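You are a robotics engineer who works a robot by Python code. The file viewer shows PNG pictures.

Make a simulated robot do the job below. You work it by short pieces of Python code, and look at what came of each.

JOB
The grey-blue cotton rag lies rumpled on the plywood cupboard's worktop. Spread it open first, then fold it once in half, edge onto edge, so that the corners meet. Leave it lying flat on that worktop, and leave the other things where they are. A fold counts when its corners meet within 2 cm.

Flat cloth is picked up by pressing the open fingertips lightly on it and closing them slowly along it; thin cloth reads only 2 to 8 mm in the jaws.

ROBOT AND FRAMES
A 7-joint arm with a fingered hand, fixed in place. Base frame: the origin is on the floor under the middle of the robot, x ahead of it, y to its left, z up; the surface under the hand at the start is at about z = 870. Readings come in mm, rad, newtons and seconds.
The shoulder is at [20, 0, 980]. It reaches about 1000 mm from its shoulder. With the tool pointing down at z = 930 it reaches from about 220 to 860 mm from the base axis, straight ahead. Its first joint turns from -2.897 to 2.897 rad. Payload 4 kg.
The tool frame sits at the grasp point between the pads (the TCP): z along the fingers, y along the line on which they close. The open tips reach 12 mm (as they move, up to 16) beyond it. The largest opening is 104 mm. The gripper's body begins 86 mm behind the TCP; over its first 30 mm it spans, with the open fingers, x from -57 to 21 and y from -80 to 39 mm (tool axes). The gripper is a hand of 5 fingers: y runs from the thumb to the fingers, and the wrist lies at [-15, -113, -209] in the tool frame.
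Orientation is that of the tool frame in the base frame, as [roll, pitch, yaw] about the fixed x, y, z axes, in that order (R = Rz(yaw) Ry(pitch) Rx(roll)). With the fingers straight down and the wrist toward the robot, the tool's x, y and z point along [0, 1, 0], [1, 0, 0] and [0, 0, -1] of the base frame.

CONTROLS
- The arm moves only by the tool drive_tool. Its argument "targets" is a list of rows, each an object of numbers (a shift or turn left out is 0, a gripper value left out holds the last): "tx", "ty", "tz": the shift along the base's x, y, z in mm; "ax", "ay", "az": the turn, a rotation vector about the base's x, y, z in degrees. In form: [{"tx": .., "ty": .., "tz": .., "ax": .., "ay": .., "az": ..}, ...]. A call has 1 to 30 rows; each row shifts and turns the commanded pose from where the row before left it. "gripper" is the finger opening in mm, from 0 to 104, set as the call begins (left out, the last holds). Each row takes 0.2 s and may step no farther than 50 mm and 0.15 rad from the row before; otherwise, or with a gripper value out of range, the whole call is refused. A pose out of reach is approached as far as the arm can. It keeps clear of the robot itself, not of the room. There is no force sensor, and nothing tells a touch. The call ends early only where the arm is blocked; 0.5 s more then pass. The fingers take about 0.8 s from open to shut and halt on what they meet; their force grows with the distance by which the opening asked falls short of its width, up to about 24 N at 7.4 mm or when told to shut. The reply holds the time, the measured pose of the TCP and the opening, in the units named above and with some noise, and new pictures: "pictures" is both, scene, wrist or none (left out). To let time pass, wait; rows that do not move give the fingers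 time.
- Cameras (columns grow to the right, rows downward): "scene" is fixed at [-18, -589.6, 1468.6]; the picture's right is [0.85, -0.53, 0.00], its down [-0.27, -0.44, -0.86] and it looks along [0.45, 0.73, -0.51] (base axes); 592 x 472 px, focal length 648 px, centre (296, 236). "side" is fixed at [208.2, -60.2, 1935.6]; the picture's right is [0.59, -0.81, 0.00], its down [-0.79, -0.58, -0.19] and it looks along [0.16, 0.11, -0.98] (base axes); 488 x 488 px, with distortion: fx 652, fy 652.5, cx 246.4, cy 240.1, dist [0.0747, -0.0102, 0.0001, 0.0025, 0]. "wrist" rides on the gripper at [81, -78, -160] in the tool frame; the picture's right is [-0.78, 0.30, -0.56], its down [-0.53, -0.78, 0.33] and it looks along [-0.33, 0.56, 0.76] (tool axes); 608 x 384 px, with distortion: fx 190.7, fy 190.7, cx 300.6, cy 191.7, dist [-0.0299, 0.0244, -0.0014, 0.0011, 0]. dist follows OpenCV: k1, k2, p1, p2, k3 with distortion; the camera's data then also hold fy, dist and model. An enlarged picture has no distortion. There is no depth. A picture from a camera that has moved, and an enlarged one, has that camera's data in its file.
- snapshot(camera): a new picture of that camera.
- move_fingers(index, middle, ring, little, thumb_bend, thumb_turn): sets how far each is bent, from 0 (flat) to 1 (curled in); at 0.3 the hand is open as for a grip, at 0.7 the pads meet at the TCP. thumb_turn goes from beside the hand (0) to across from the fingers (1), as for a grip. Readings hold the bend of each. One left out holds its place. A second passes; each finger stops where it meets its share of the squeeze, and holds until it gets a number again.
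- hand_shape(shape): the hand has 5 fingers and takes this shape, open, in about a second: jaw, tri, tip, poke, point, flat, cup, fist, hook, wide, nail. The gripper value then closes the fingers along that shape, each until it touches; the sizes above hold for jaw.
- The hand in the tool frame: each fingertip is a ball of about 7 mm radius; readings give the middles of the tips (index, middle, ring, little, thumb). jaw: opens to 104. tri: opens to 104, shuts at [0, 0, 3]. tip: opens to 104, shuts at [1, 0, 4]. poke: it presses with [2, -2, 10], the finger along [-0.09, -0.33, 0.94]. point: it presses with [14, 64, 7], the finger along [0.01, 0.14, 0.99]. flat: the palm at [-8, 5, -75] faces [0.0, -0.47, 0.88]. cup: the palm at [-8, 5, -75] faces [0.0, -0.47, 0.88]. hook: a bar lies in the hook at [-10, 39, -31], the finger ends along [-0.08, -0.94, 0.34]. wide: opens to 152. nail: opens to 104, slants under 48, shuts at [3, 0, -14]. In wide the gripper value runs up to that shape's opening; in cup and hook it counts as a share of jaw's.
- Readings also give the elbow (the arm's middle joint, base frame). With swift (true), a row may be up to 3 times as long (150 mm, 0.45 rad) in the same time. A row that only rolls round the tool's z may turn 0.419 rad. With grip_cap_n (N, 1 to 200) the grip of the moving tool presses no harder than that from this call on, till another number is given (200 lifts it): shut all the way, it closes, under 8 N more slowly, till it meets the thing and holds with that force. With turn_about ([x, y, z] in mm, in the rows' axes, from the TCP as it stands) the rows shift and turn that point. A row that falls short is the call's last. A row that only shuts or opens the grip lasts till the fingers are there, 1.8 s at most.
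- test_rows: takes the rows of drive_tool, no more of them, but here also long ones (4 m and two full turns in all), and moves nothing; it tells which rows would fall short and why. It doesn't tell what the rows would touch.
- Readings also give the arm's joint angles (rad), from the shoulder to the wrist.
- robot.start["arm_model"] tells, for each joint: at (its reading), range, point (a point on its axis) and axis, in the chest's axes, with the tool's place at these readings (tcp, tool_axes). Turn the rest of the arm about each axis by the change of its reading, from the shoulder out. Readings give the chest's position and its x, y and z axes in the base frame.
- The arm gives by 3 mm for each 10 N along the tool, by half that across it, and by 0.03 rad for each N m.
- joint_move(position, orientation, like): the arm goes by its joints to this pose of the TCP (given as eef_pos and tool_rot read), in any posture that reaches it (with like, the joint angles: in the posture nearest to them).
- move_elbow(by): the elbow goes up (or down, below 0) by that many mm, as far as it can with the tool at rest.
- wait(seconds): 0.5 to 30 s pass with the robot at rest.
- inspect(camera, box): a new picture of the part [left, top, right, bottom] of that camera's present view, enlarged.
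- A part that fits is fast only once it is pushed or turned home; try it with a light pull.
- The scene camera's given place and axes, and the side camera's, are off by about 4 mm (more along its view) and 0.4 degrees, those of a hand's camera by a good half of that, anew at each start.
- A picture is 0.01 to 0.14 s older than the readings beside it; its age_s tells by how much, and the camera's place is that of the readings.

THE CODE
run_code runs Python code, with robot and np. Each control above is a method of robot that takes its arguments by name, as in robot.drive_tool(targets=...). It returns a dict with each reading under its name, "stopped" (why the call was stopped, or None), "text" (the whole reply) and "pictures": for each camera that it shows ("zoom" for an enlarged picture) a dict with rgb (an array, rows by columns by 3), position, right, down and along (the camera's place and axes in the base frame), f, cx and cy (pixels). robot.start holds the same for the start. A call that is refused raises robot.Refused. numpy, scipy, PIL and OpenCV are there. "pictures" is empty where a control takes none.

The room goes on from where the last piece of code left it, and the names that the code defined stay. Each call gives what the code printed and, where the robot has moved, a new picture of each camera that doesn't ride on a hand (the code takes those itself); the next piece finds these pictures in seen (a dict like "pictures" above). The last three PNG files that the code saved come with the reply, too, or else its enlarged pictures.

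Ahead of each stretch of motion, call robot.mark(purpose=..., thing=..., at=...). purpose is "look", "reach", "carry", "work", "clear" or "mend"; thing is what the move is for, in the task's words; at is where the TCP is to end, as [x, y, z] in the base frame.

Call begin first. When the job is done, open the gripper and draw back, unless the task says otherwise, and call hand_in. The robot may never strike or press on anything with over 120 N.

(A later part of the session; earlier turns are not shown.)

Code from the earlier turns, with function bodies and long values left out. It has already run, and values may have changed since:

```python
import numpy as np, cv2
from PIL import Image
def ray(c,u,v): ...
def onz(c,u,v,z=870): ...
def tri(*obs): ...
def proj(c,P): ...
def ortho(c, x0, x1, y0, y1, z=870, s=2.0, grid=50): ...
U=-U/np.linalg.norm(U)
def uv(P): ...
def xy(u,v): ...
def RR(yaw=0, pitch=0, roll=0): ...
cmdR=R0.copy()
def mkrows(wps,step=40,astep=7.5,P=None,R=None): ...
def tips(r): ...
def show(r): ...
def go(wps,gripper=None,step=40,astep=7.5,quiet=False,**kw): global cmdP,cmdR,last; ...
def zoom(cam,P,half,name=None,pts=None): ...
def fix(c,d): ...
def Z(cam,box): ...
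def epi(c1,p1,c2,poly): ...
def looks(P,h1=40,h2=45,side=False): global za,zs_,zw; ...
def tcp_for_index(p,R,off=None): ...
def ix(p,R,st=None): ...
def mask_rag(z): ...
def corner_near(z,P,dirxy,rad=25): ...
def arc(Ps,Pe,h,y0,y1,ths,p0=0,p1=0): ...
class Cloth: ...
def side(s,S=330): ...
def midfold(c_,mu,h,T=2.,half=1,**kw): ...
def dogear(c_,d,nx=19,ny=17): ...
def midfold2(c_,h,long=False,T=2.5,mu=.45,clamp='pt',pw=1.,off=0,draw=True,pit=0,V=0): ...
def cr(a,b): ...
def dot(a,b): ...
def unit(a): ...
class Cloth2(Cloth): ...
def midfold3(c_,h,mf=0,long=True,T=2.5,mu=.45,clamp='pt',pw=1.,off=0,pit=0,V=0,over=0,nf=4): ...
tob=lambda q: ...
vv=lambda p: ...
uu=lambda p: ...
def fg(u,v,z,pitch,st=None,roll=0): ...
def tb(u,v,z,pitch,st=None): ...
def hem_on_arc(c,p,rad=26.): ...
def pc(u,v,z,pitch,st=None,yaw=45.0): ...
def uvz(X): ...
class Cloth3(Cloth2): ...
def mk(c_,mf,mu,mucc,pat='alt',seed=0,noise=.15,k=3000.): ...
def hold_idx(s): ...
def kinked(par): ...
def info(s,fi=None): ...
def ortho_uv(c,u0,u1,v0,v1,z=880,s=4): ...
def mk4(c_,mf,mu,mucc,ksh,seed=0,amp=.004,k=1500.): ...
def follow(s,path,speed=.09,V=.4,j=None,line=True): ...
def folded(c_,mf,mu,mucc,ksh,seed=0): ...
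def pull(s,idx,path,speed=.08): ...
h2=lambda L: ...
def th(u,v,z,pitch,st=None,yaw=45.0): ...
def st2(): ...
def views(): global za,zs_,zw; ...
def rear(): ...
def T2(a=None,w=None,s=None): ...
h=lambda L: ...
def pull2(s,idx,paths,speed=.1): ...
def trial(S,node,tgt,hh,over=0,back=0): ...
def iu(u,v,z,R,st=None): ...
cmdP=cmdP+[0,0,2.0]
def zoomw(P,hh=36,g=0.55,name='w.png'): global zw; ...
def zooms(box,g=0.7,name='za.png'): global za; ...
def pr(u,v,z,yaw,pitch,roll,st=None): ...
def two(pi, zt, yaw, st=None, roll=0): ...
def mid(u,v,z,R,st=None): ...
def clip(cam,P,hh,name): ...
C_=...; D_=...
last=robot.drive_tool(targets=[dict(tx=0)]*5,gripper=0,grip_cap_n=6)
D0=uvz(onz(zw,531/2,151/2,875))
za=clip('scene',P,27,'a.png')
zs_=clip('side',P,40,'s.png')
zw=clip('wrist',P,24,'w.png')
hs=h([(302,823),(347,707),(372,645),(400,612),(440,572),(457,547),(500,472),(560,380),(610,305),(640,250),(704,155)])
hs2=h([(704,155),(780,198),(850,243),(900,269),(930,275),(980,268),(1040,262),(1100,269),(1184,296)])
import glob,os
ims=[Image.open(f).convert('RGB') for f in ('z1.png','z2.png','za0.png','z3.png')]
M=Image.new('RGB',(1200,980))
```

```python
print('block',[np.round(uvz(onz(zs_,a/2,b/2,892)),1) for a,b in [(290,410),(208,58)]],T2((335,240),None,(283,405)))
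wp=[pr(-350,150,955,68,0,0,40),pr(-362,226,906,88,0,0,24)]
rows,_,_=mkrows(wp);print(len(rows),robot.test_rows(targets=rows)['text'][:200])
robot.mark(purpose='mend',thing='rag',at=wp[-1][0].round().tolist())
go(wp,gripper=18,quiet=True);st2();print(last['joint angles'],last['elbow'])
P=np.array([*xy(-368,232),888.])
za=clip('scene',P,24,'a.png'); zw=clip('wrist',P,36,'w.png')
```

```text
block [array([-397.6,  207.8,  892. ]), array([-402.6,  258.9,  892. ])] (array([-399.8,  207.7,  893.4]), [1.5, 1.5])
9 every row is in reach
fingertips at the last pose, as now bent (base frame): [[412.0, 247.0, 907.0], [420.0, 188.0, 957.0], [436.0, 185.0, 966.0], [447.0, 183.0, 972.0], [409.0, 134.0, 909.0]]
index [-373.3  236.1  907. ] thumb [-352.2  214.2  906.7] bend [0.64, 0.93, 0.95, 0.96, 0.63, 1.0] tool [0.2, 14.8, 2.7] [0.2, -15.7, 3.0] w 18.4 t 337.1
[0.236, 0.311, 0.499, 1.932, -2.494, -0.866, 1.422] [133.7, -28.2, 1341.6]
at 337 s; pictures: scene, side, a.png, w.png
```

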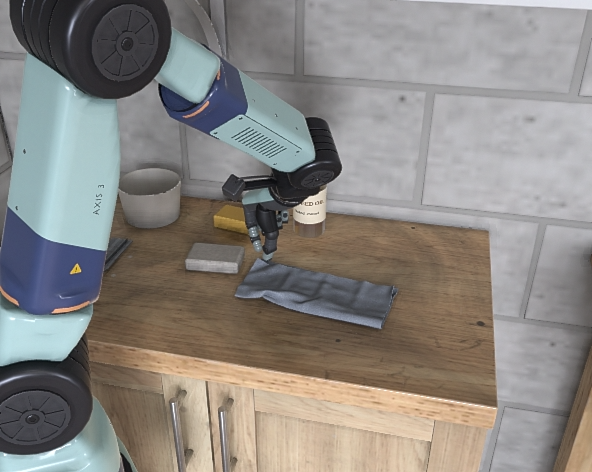

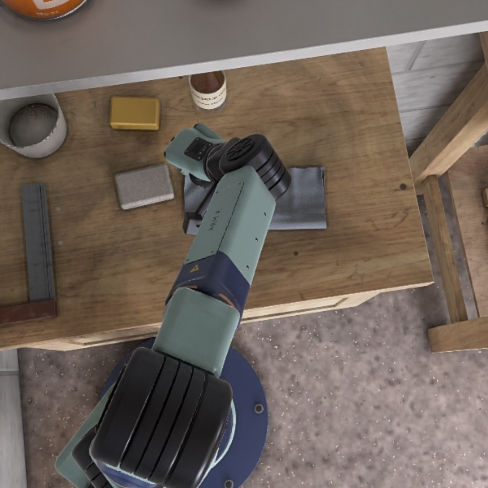

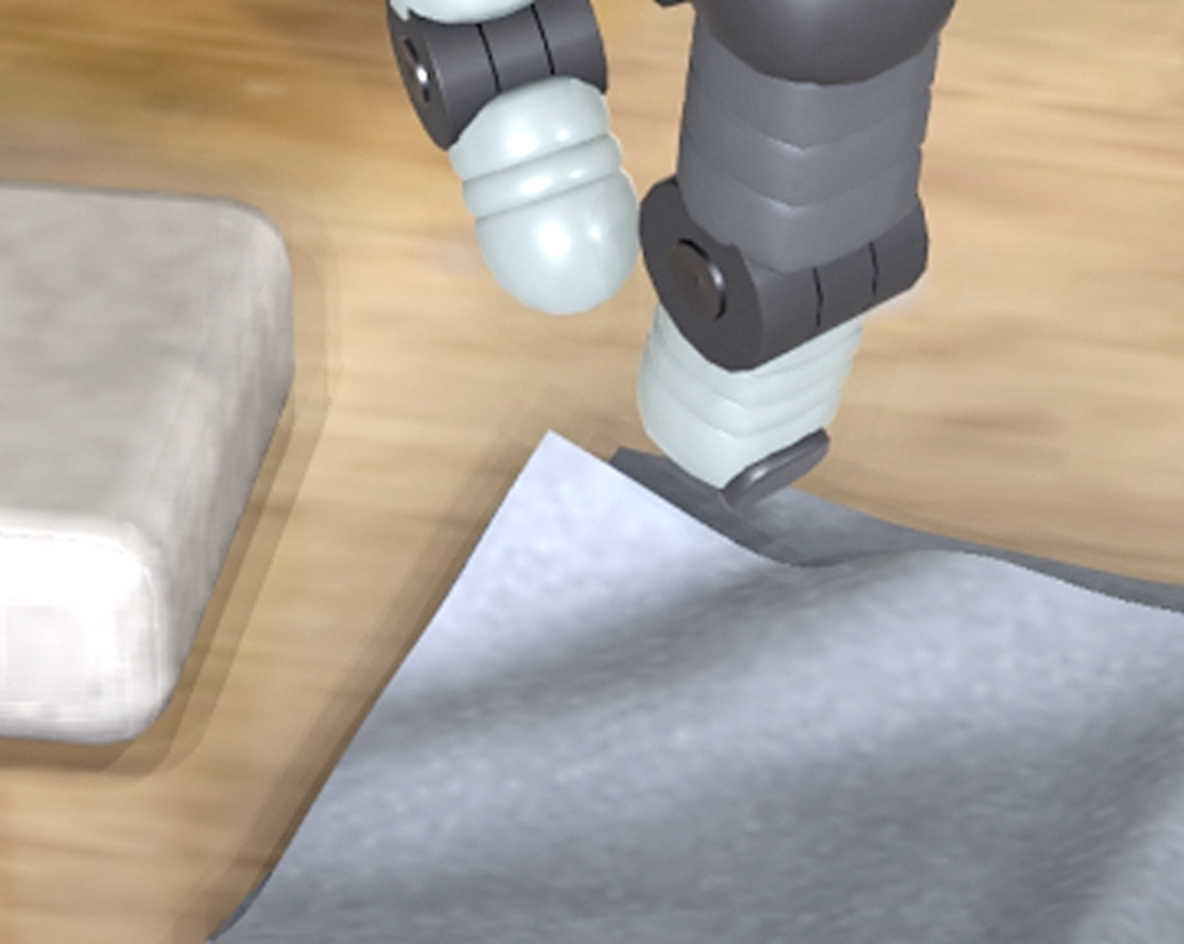

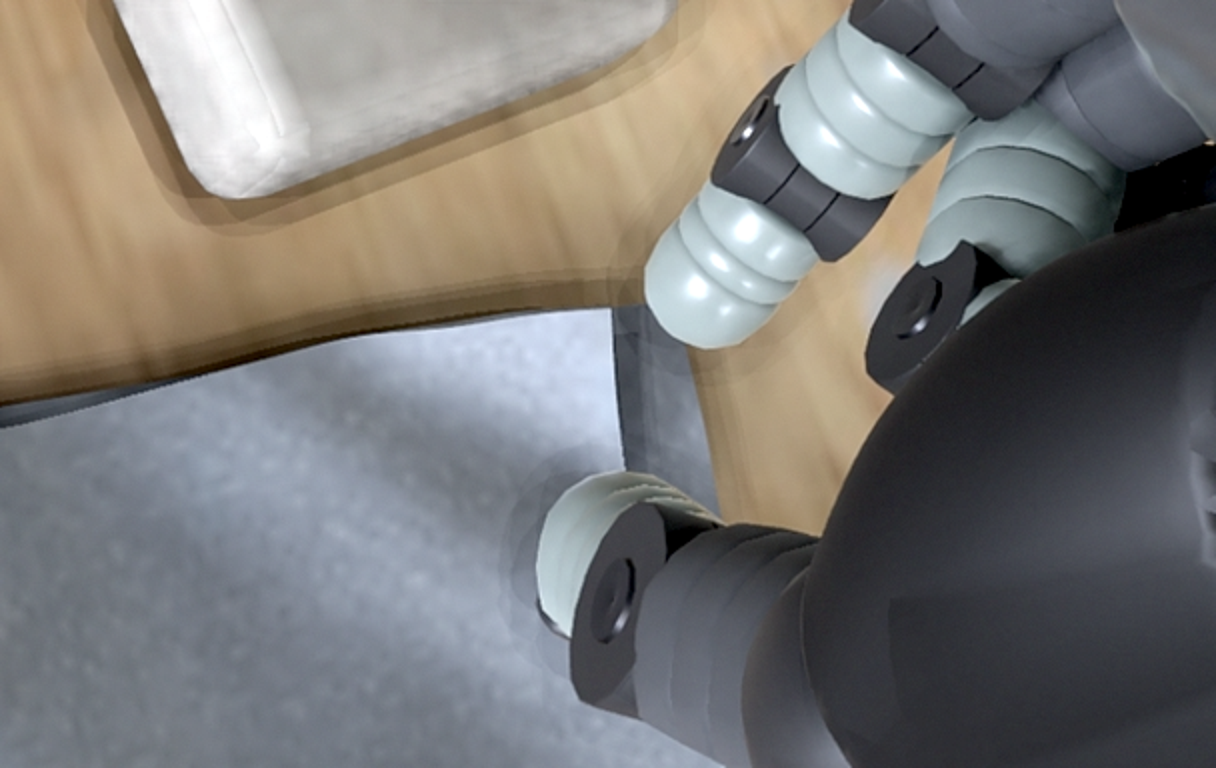

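```python
I_,e=T2((560,236),(708,287));Cc,e2=T2((550,430),(611,308));print(I_,e,Cc,e2,I_-Cc, np.round(uvz(tips(last)[0]),1), np.round(uvz(cmdP+cmdR@np.array(last['fingertips'][0])),1))
```

```text
[-372.4  231.2  910.8] [1.0, 1.0] [-374.7  233.6  889.9] [1.0, 1.0] [ 2.3 -2.4 20.9] [-373.3  236.1  907. ] [-372.3  236.6  907.6]
at 337 s; pictures: none, as the robot has not moved
```

```python
wp=[two((-371.5,235.5,893),893.5,88,8),two((-373.4,237.6,879.2),879.6,88,4.6)]
robot.mark(purpose='mend',thing='rag',at=wp[-1][0].round().tolist())
go(wp,quiet=True);st2()
P=np.array([*xy(-366,228),880.])
za=clip('scene',P,24,'a.png'); zw=clip('wrist',P,36,'w.png')
```

```text
index [-371.7  239.   879. ] thumb [-349.6  215.1  880.3] bend [0.63, 0.93, 0.95, 0.96, 0.63, 1.0] tool [-0.1, 14.5, 3.6] [0.6, -18.0, 3.0] w 18.3 t 338.8
at 339 s; pictures: scene, side, a.png, w.png
```

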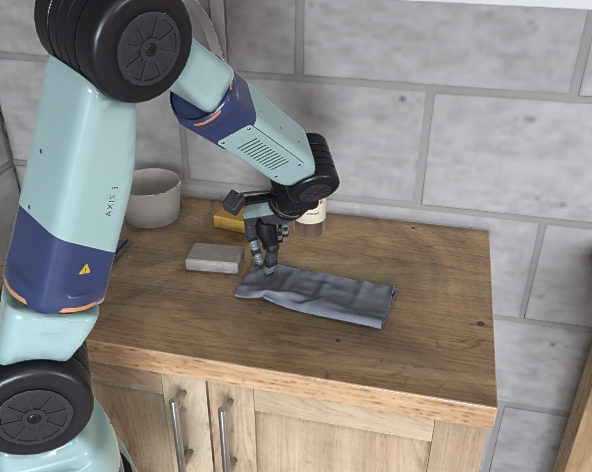

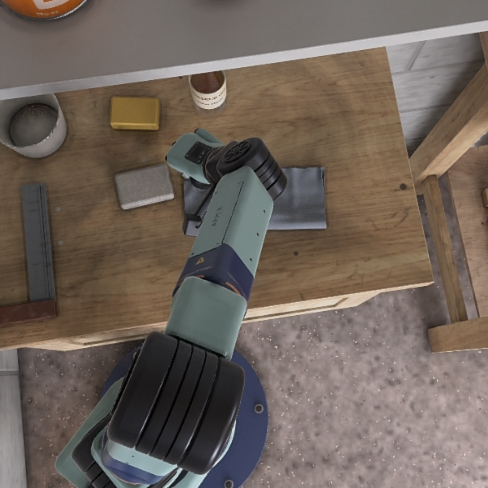

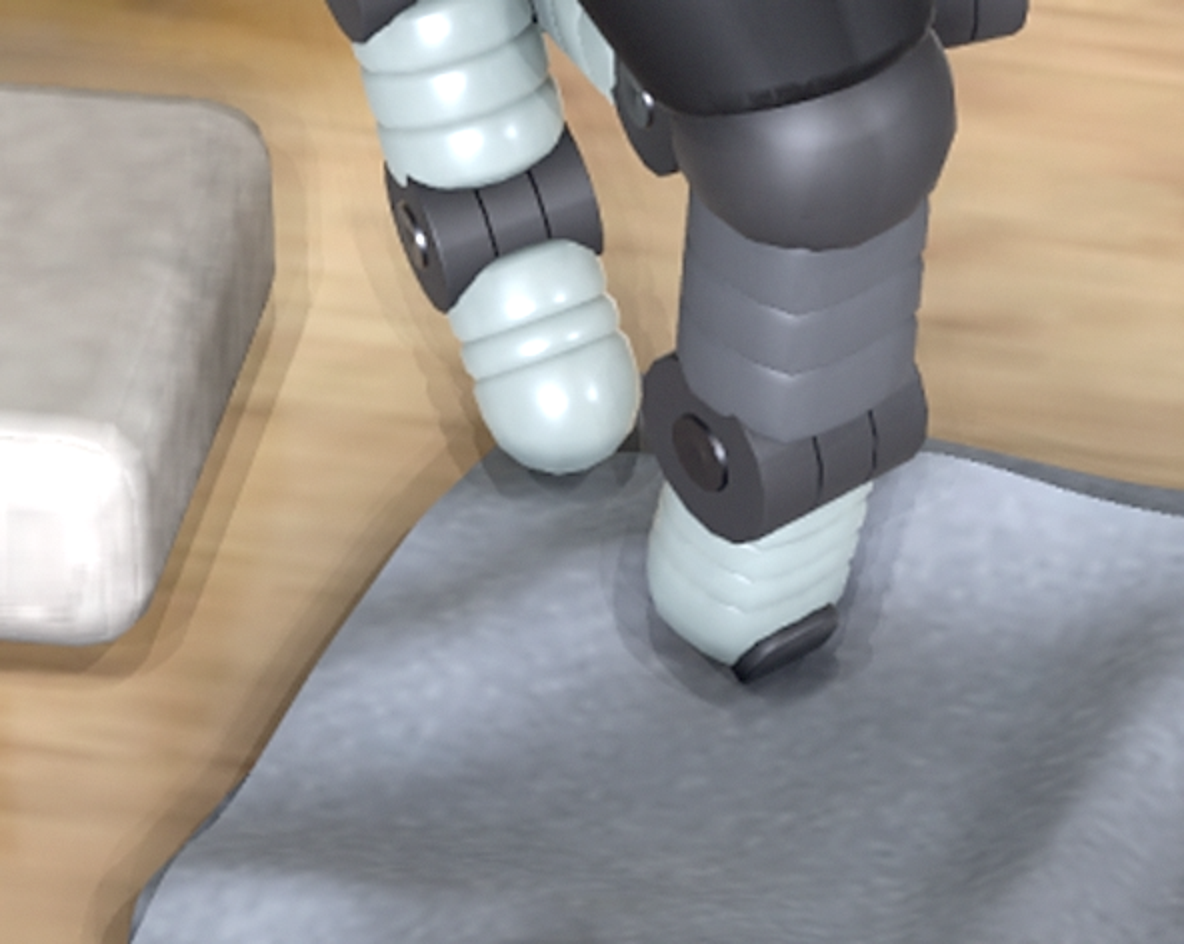

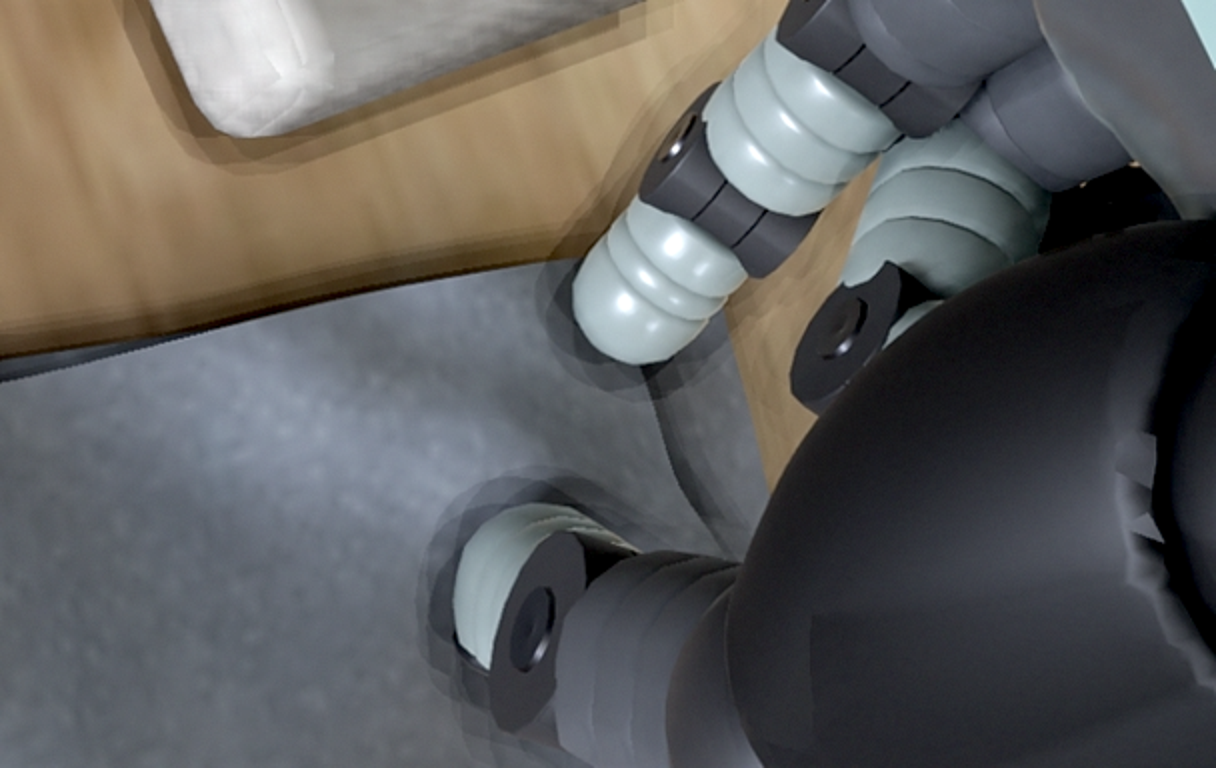

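```python
go([(cmdP+[0,0,-0.6],None),(cmdP+[0,0,-0.6],None),(cmdP+[0,0,-0.6],None)],gripper=8,quiet=True);st2()
za=clip('scene',P,24,'a.png'); zw=clip('wrist',P,36,'w.png')
```

```text
index [-366.4  229.2  879.5] thumb [-358.9  223.7  880.4] bend [0.71, 1.0, 1.0, 1.0, 0.68, 1.0] tool [2.3, 3.9, 2.1] [0.7, -5.3, 1.4] w 8.2 t 340.3
at 340 s; pictures: scene, side, a.png, w.png
```

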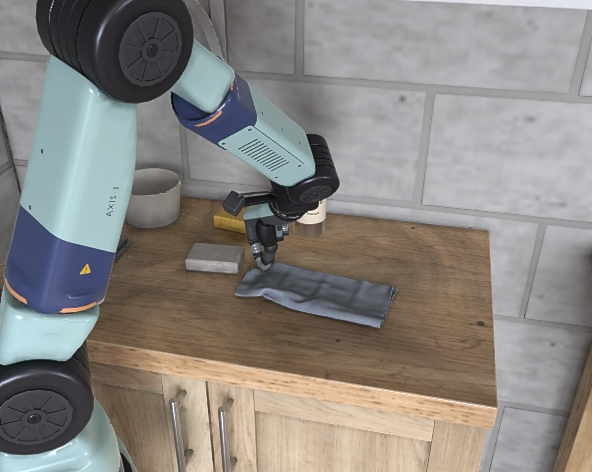

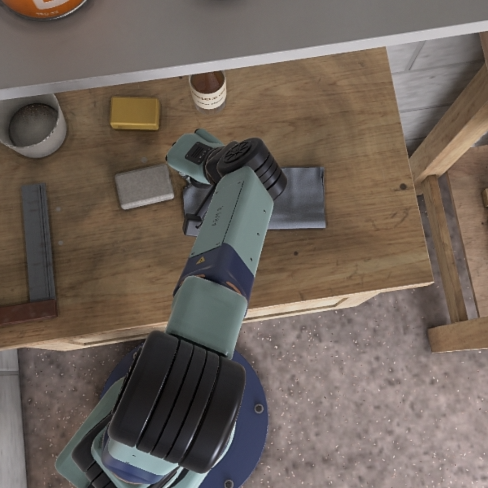

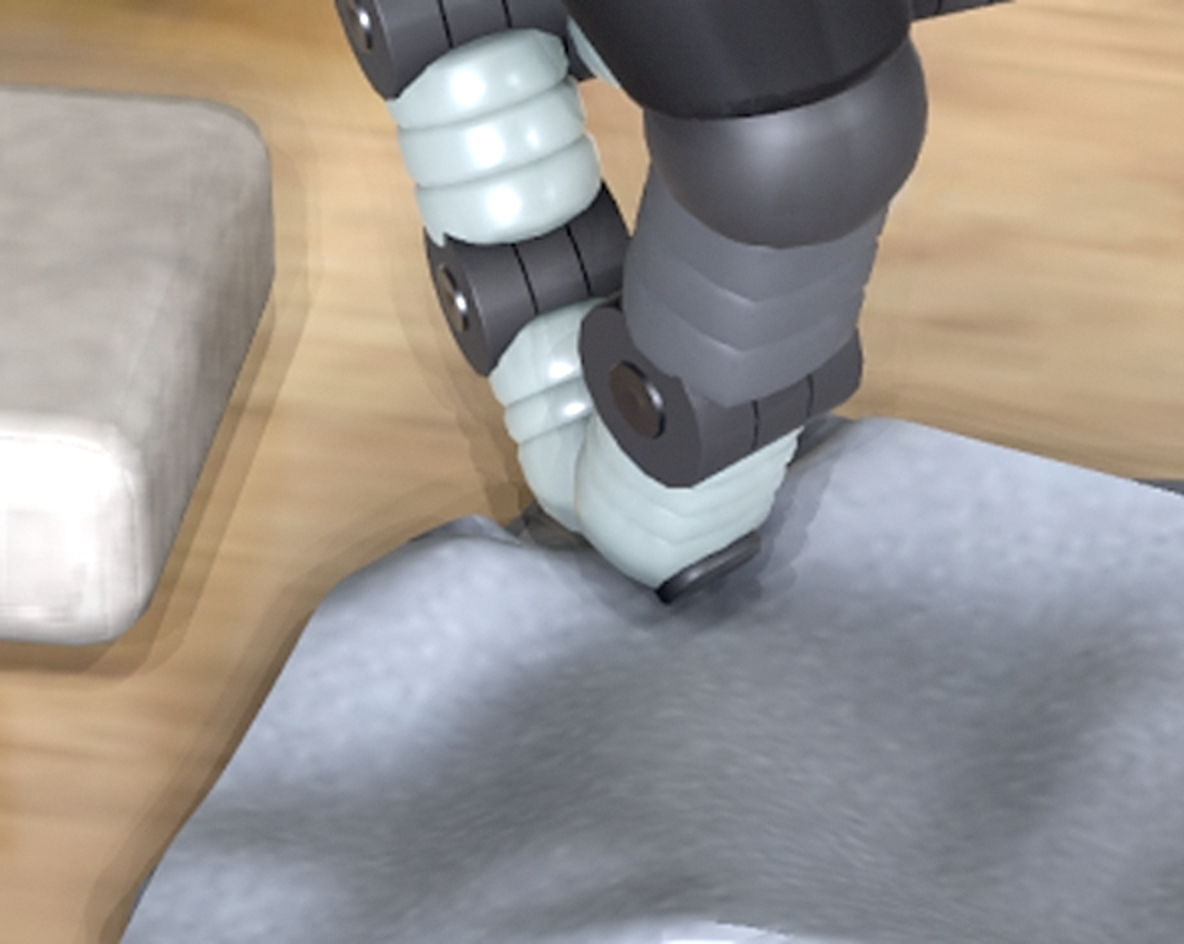

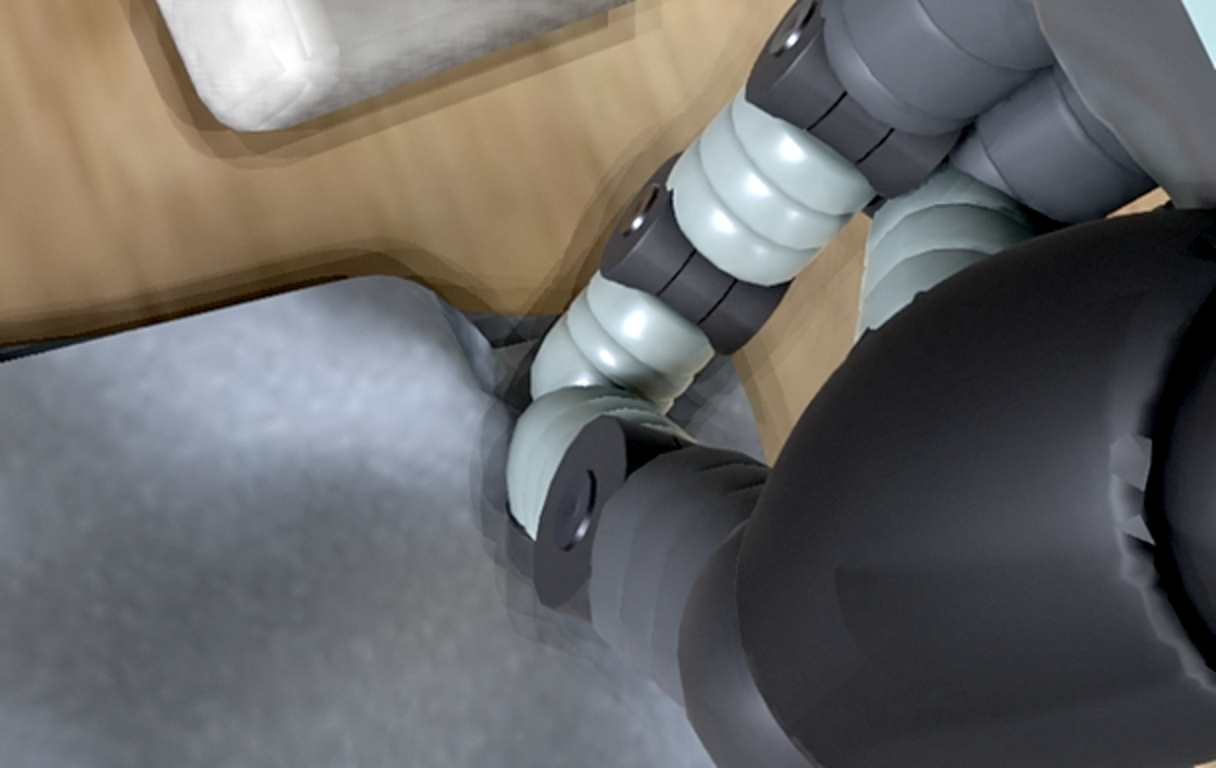

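```python
go([(cmdP,None),(cmdP,None),(cmdP,None)],gripper=18,quiet=True);st2()
za=clip('scene',P,24,'a.png'); zw=clip('wrist',P,36,'w.png')
```

```text
index [-368.2  230.7  879.4] thumb [-357.4  221.4  880. ] bend [0.71, 0.96, 0.98, 0.99, 0.65, 1.0] tool [2.6, 6.2, 2.0] [1.2, -8.0, 1.7] w 14.6 t 342.1
at 343 s; pictures: scene, side, a.png, w.png
```

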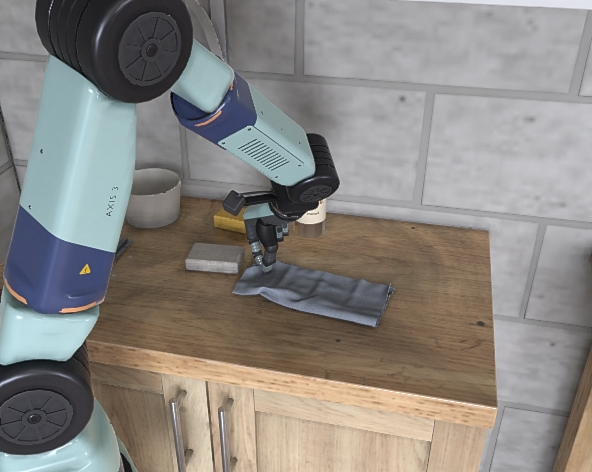

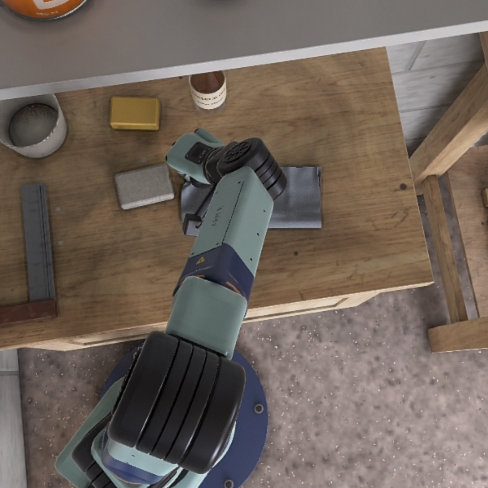

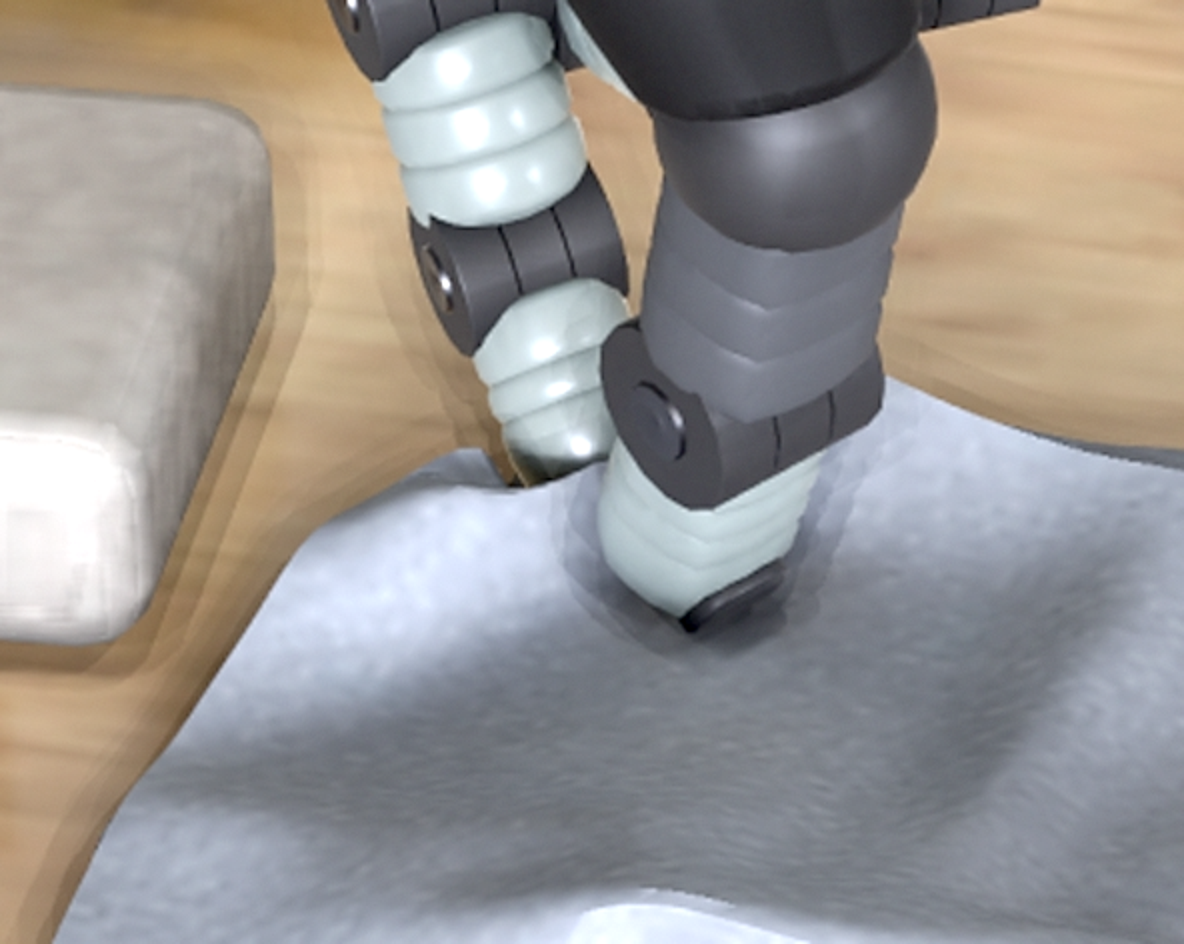

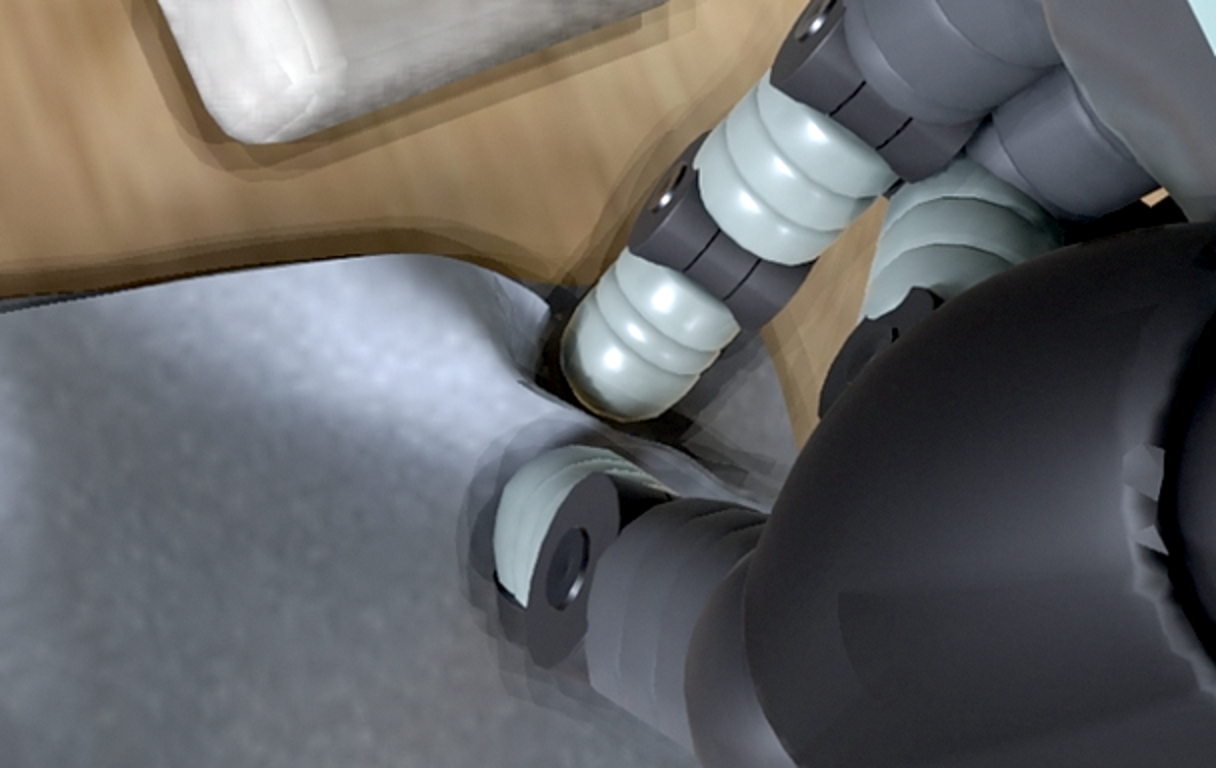

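```python
go([(cmdP+[0,0,1.2],None)],quiet=True);st2()
zoomw(np.r_[xy(-368,230),878],22,0.45,'w.png')
za=clip('scene',np.r_[xy(-345,195),880],44,'a.png')
```

```text
index [-369.6  235.   879.7] thumb [-354.4  220.6  880.5] bend [0.67, 0.94, 0.96, 0.97, 0.66, 1.0] tool [0.4, 9.7, 3.0] [-0.5, -11.3, 2.6] w 11.8 t 343.5
at 344 s; pictures: scene, side, w.png, a.png
```

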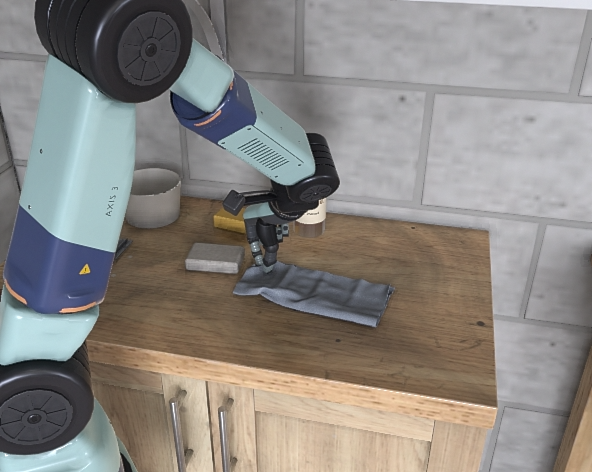

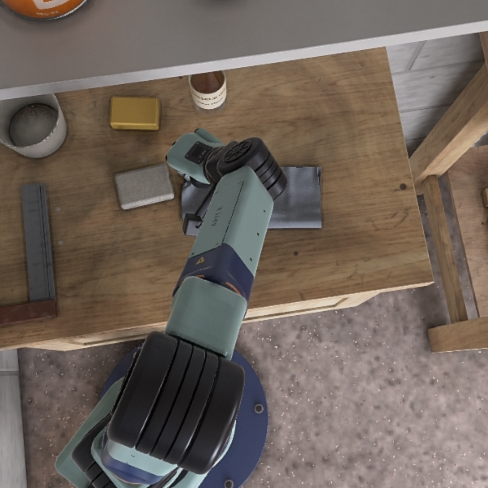

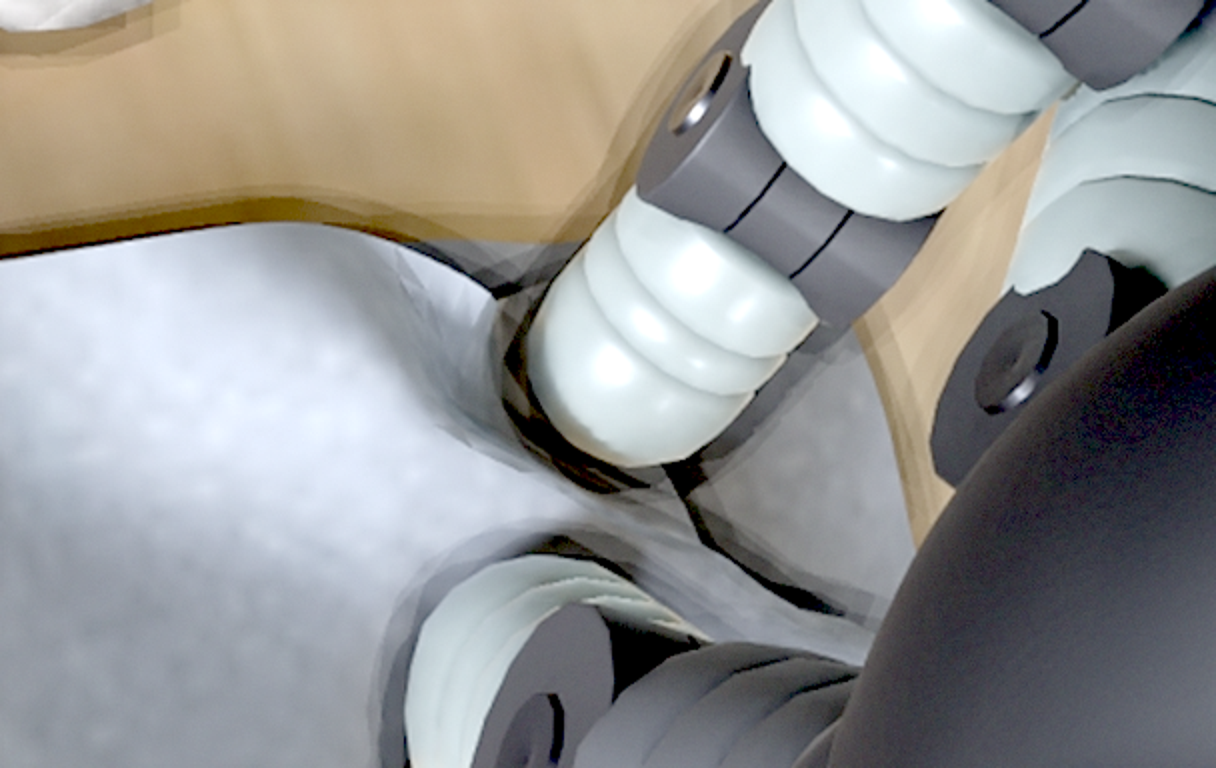

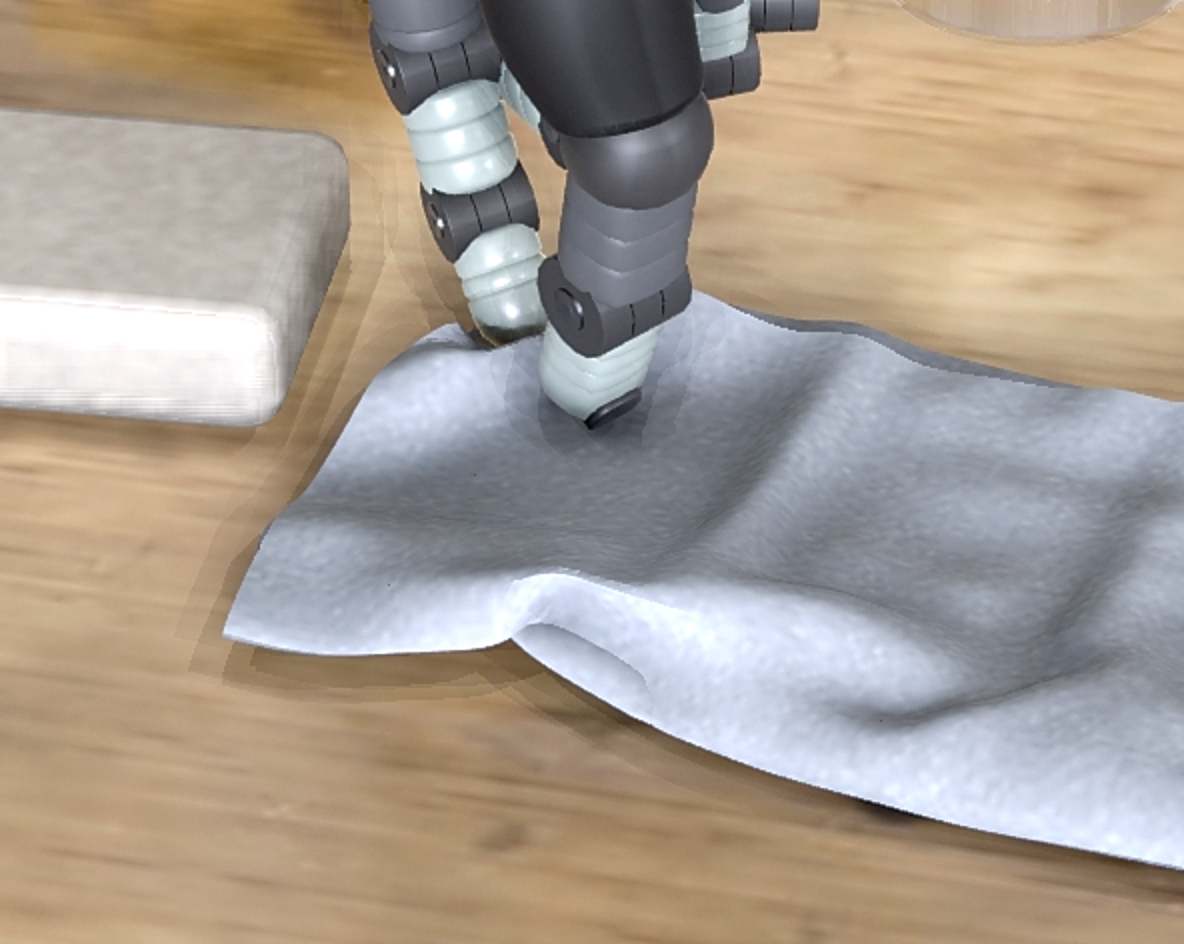

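```python
dy=cmdR[:,1].copy();dy[2]=0
p0=cmdP.copy()
go([(p0+dy*2,None),(p0+dy*3,None),(p0+dy*3,None)],gripper=34,quiet=True);st2()
zoomw(np.r_[xy(-368,230),878],32,0.5,'w.png')
za=clip('scene',np.r_[xy(-345,195),880],44,'a.png')
```

```text
index [-381.3  249.8  878.7] thumb [-346.3  212.7  881.2] bend [0.55, 0.93, 0.95, 0.96, 0.58, 1.0] tool [-0.1, 27.4, 4.2] [0.4, -23.7, 2.8] w 37.3 t 344.7
at 345 s; pictures: scene, side, w.png, a.png
```

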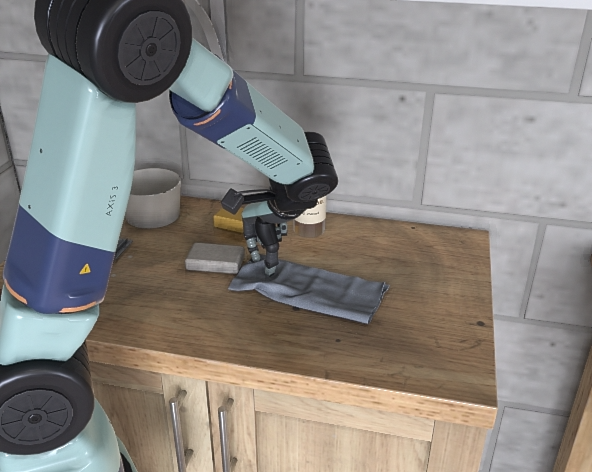

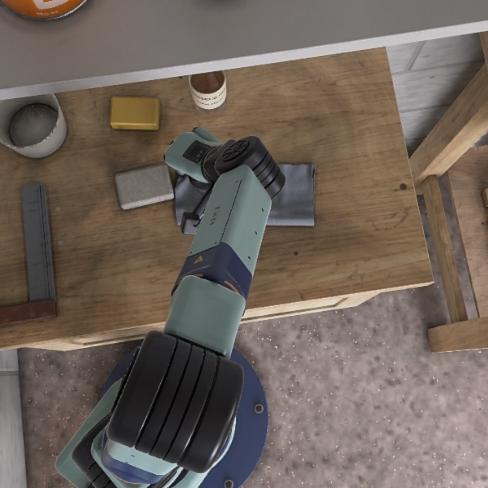

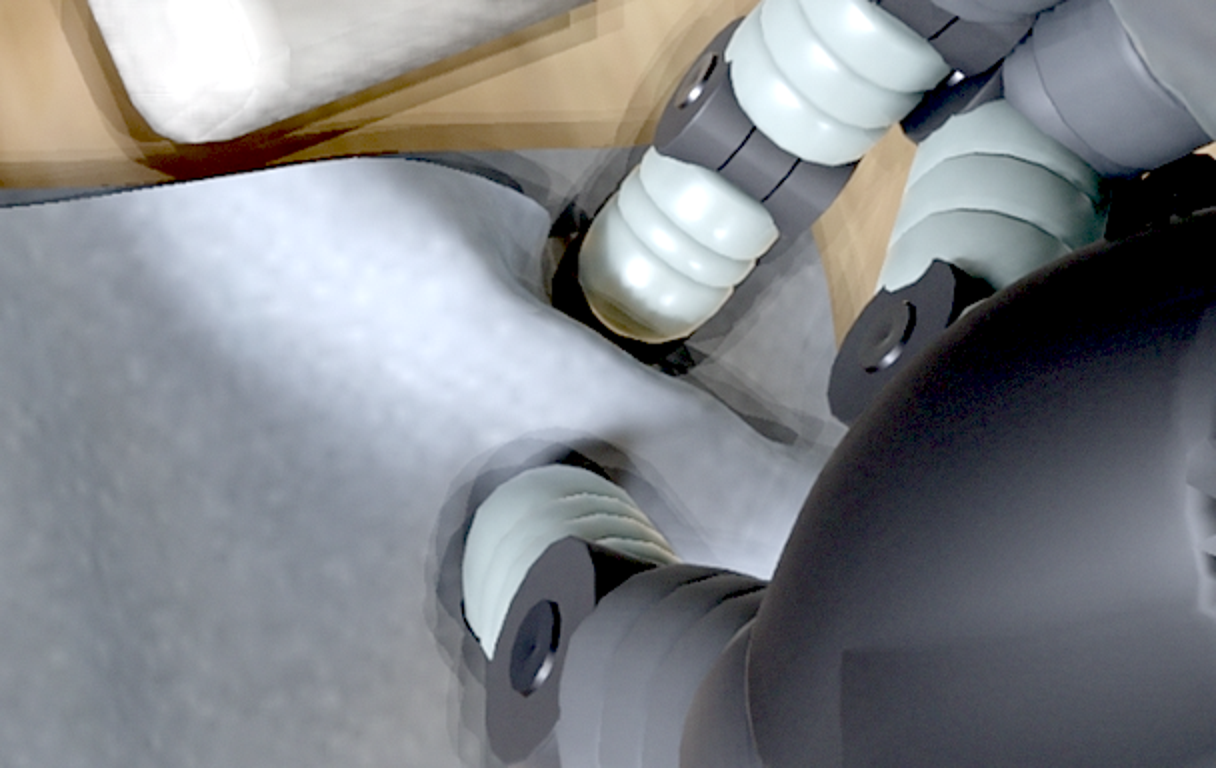

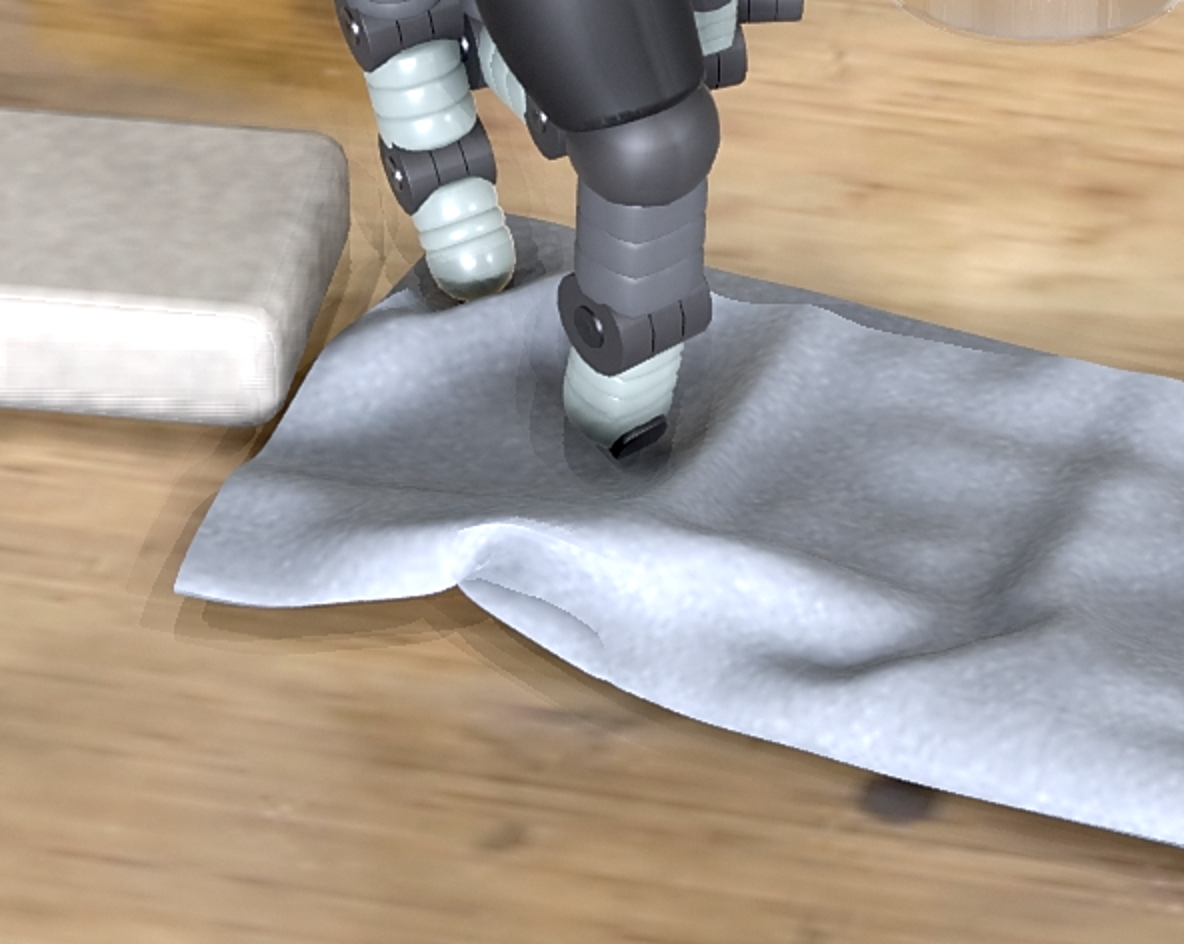

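```python
p0=cmdP.copy()
wp=[(p0+[0,0,9],None,4.5),(p0+[0,0,40]+np.r_[U*8,0],None,16)]
robot.mark(purpose='clear',thing='rag',at=wp[-1][0].round().tolist())
go(wp,quiet=True);st2()
P=np.array([*xy(-375,240),878.])
za=clip('scene',P,26,'a.png'); zw=clip('wrist',P,34,'w.png')
```

```text
index [-373.   249.7  919.3] thumb [-338.2  212.8  921.3] bend [0.56, 0.93, 0.95, 0.96, 0.57, 1.0] tool [-0.2, 25.7, 4.2] [0.3, -25.0, 3.2] w 32.2 t 346.9
at 347 s; pictures: scene, side, a.png, w.png
```

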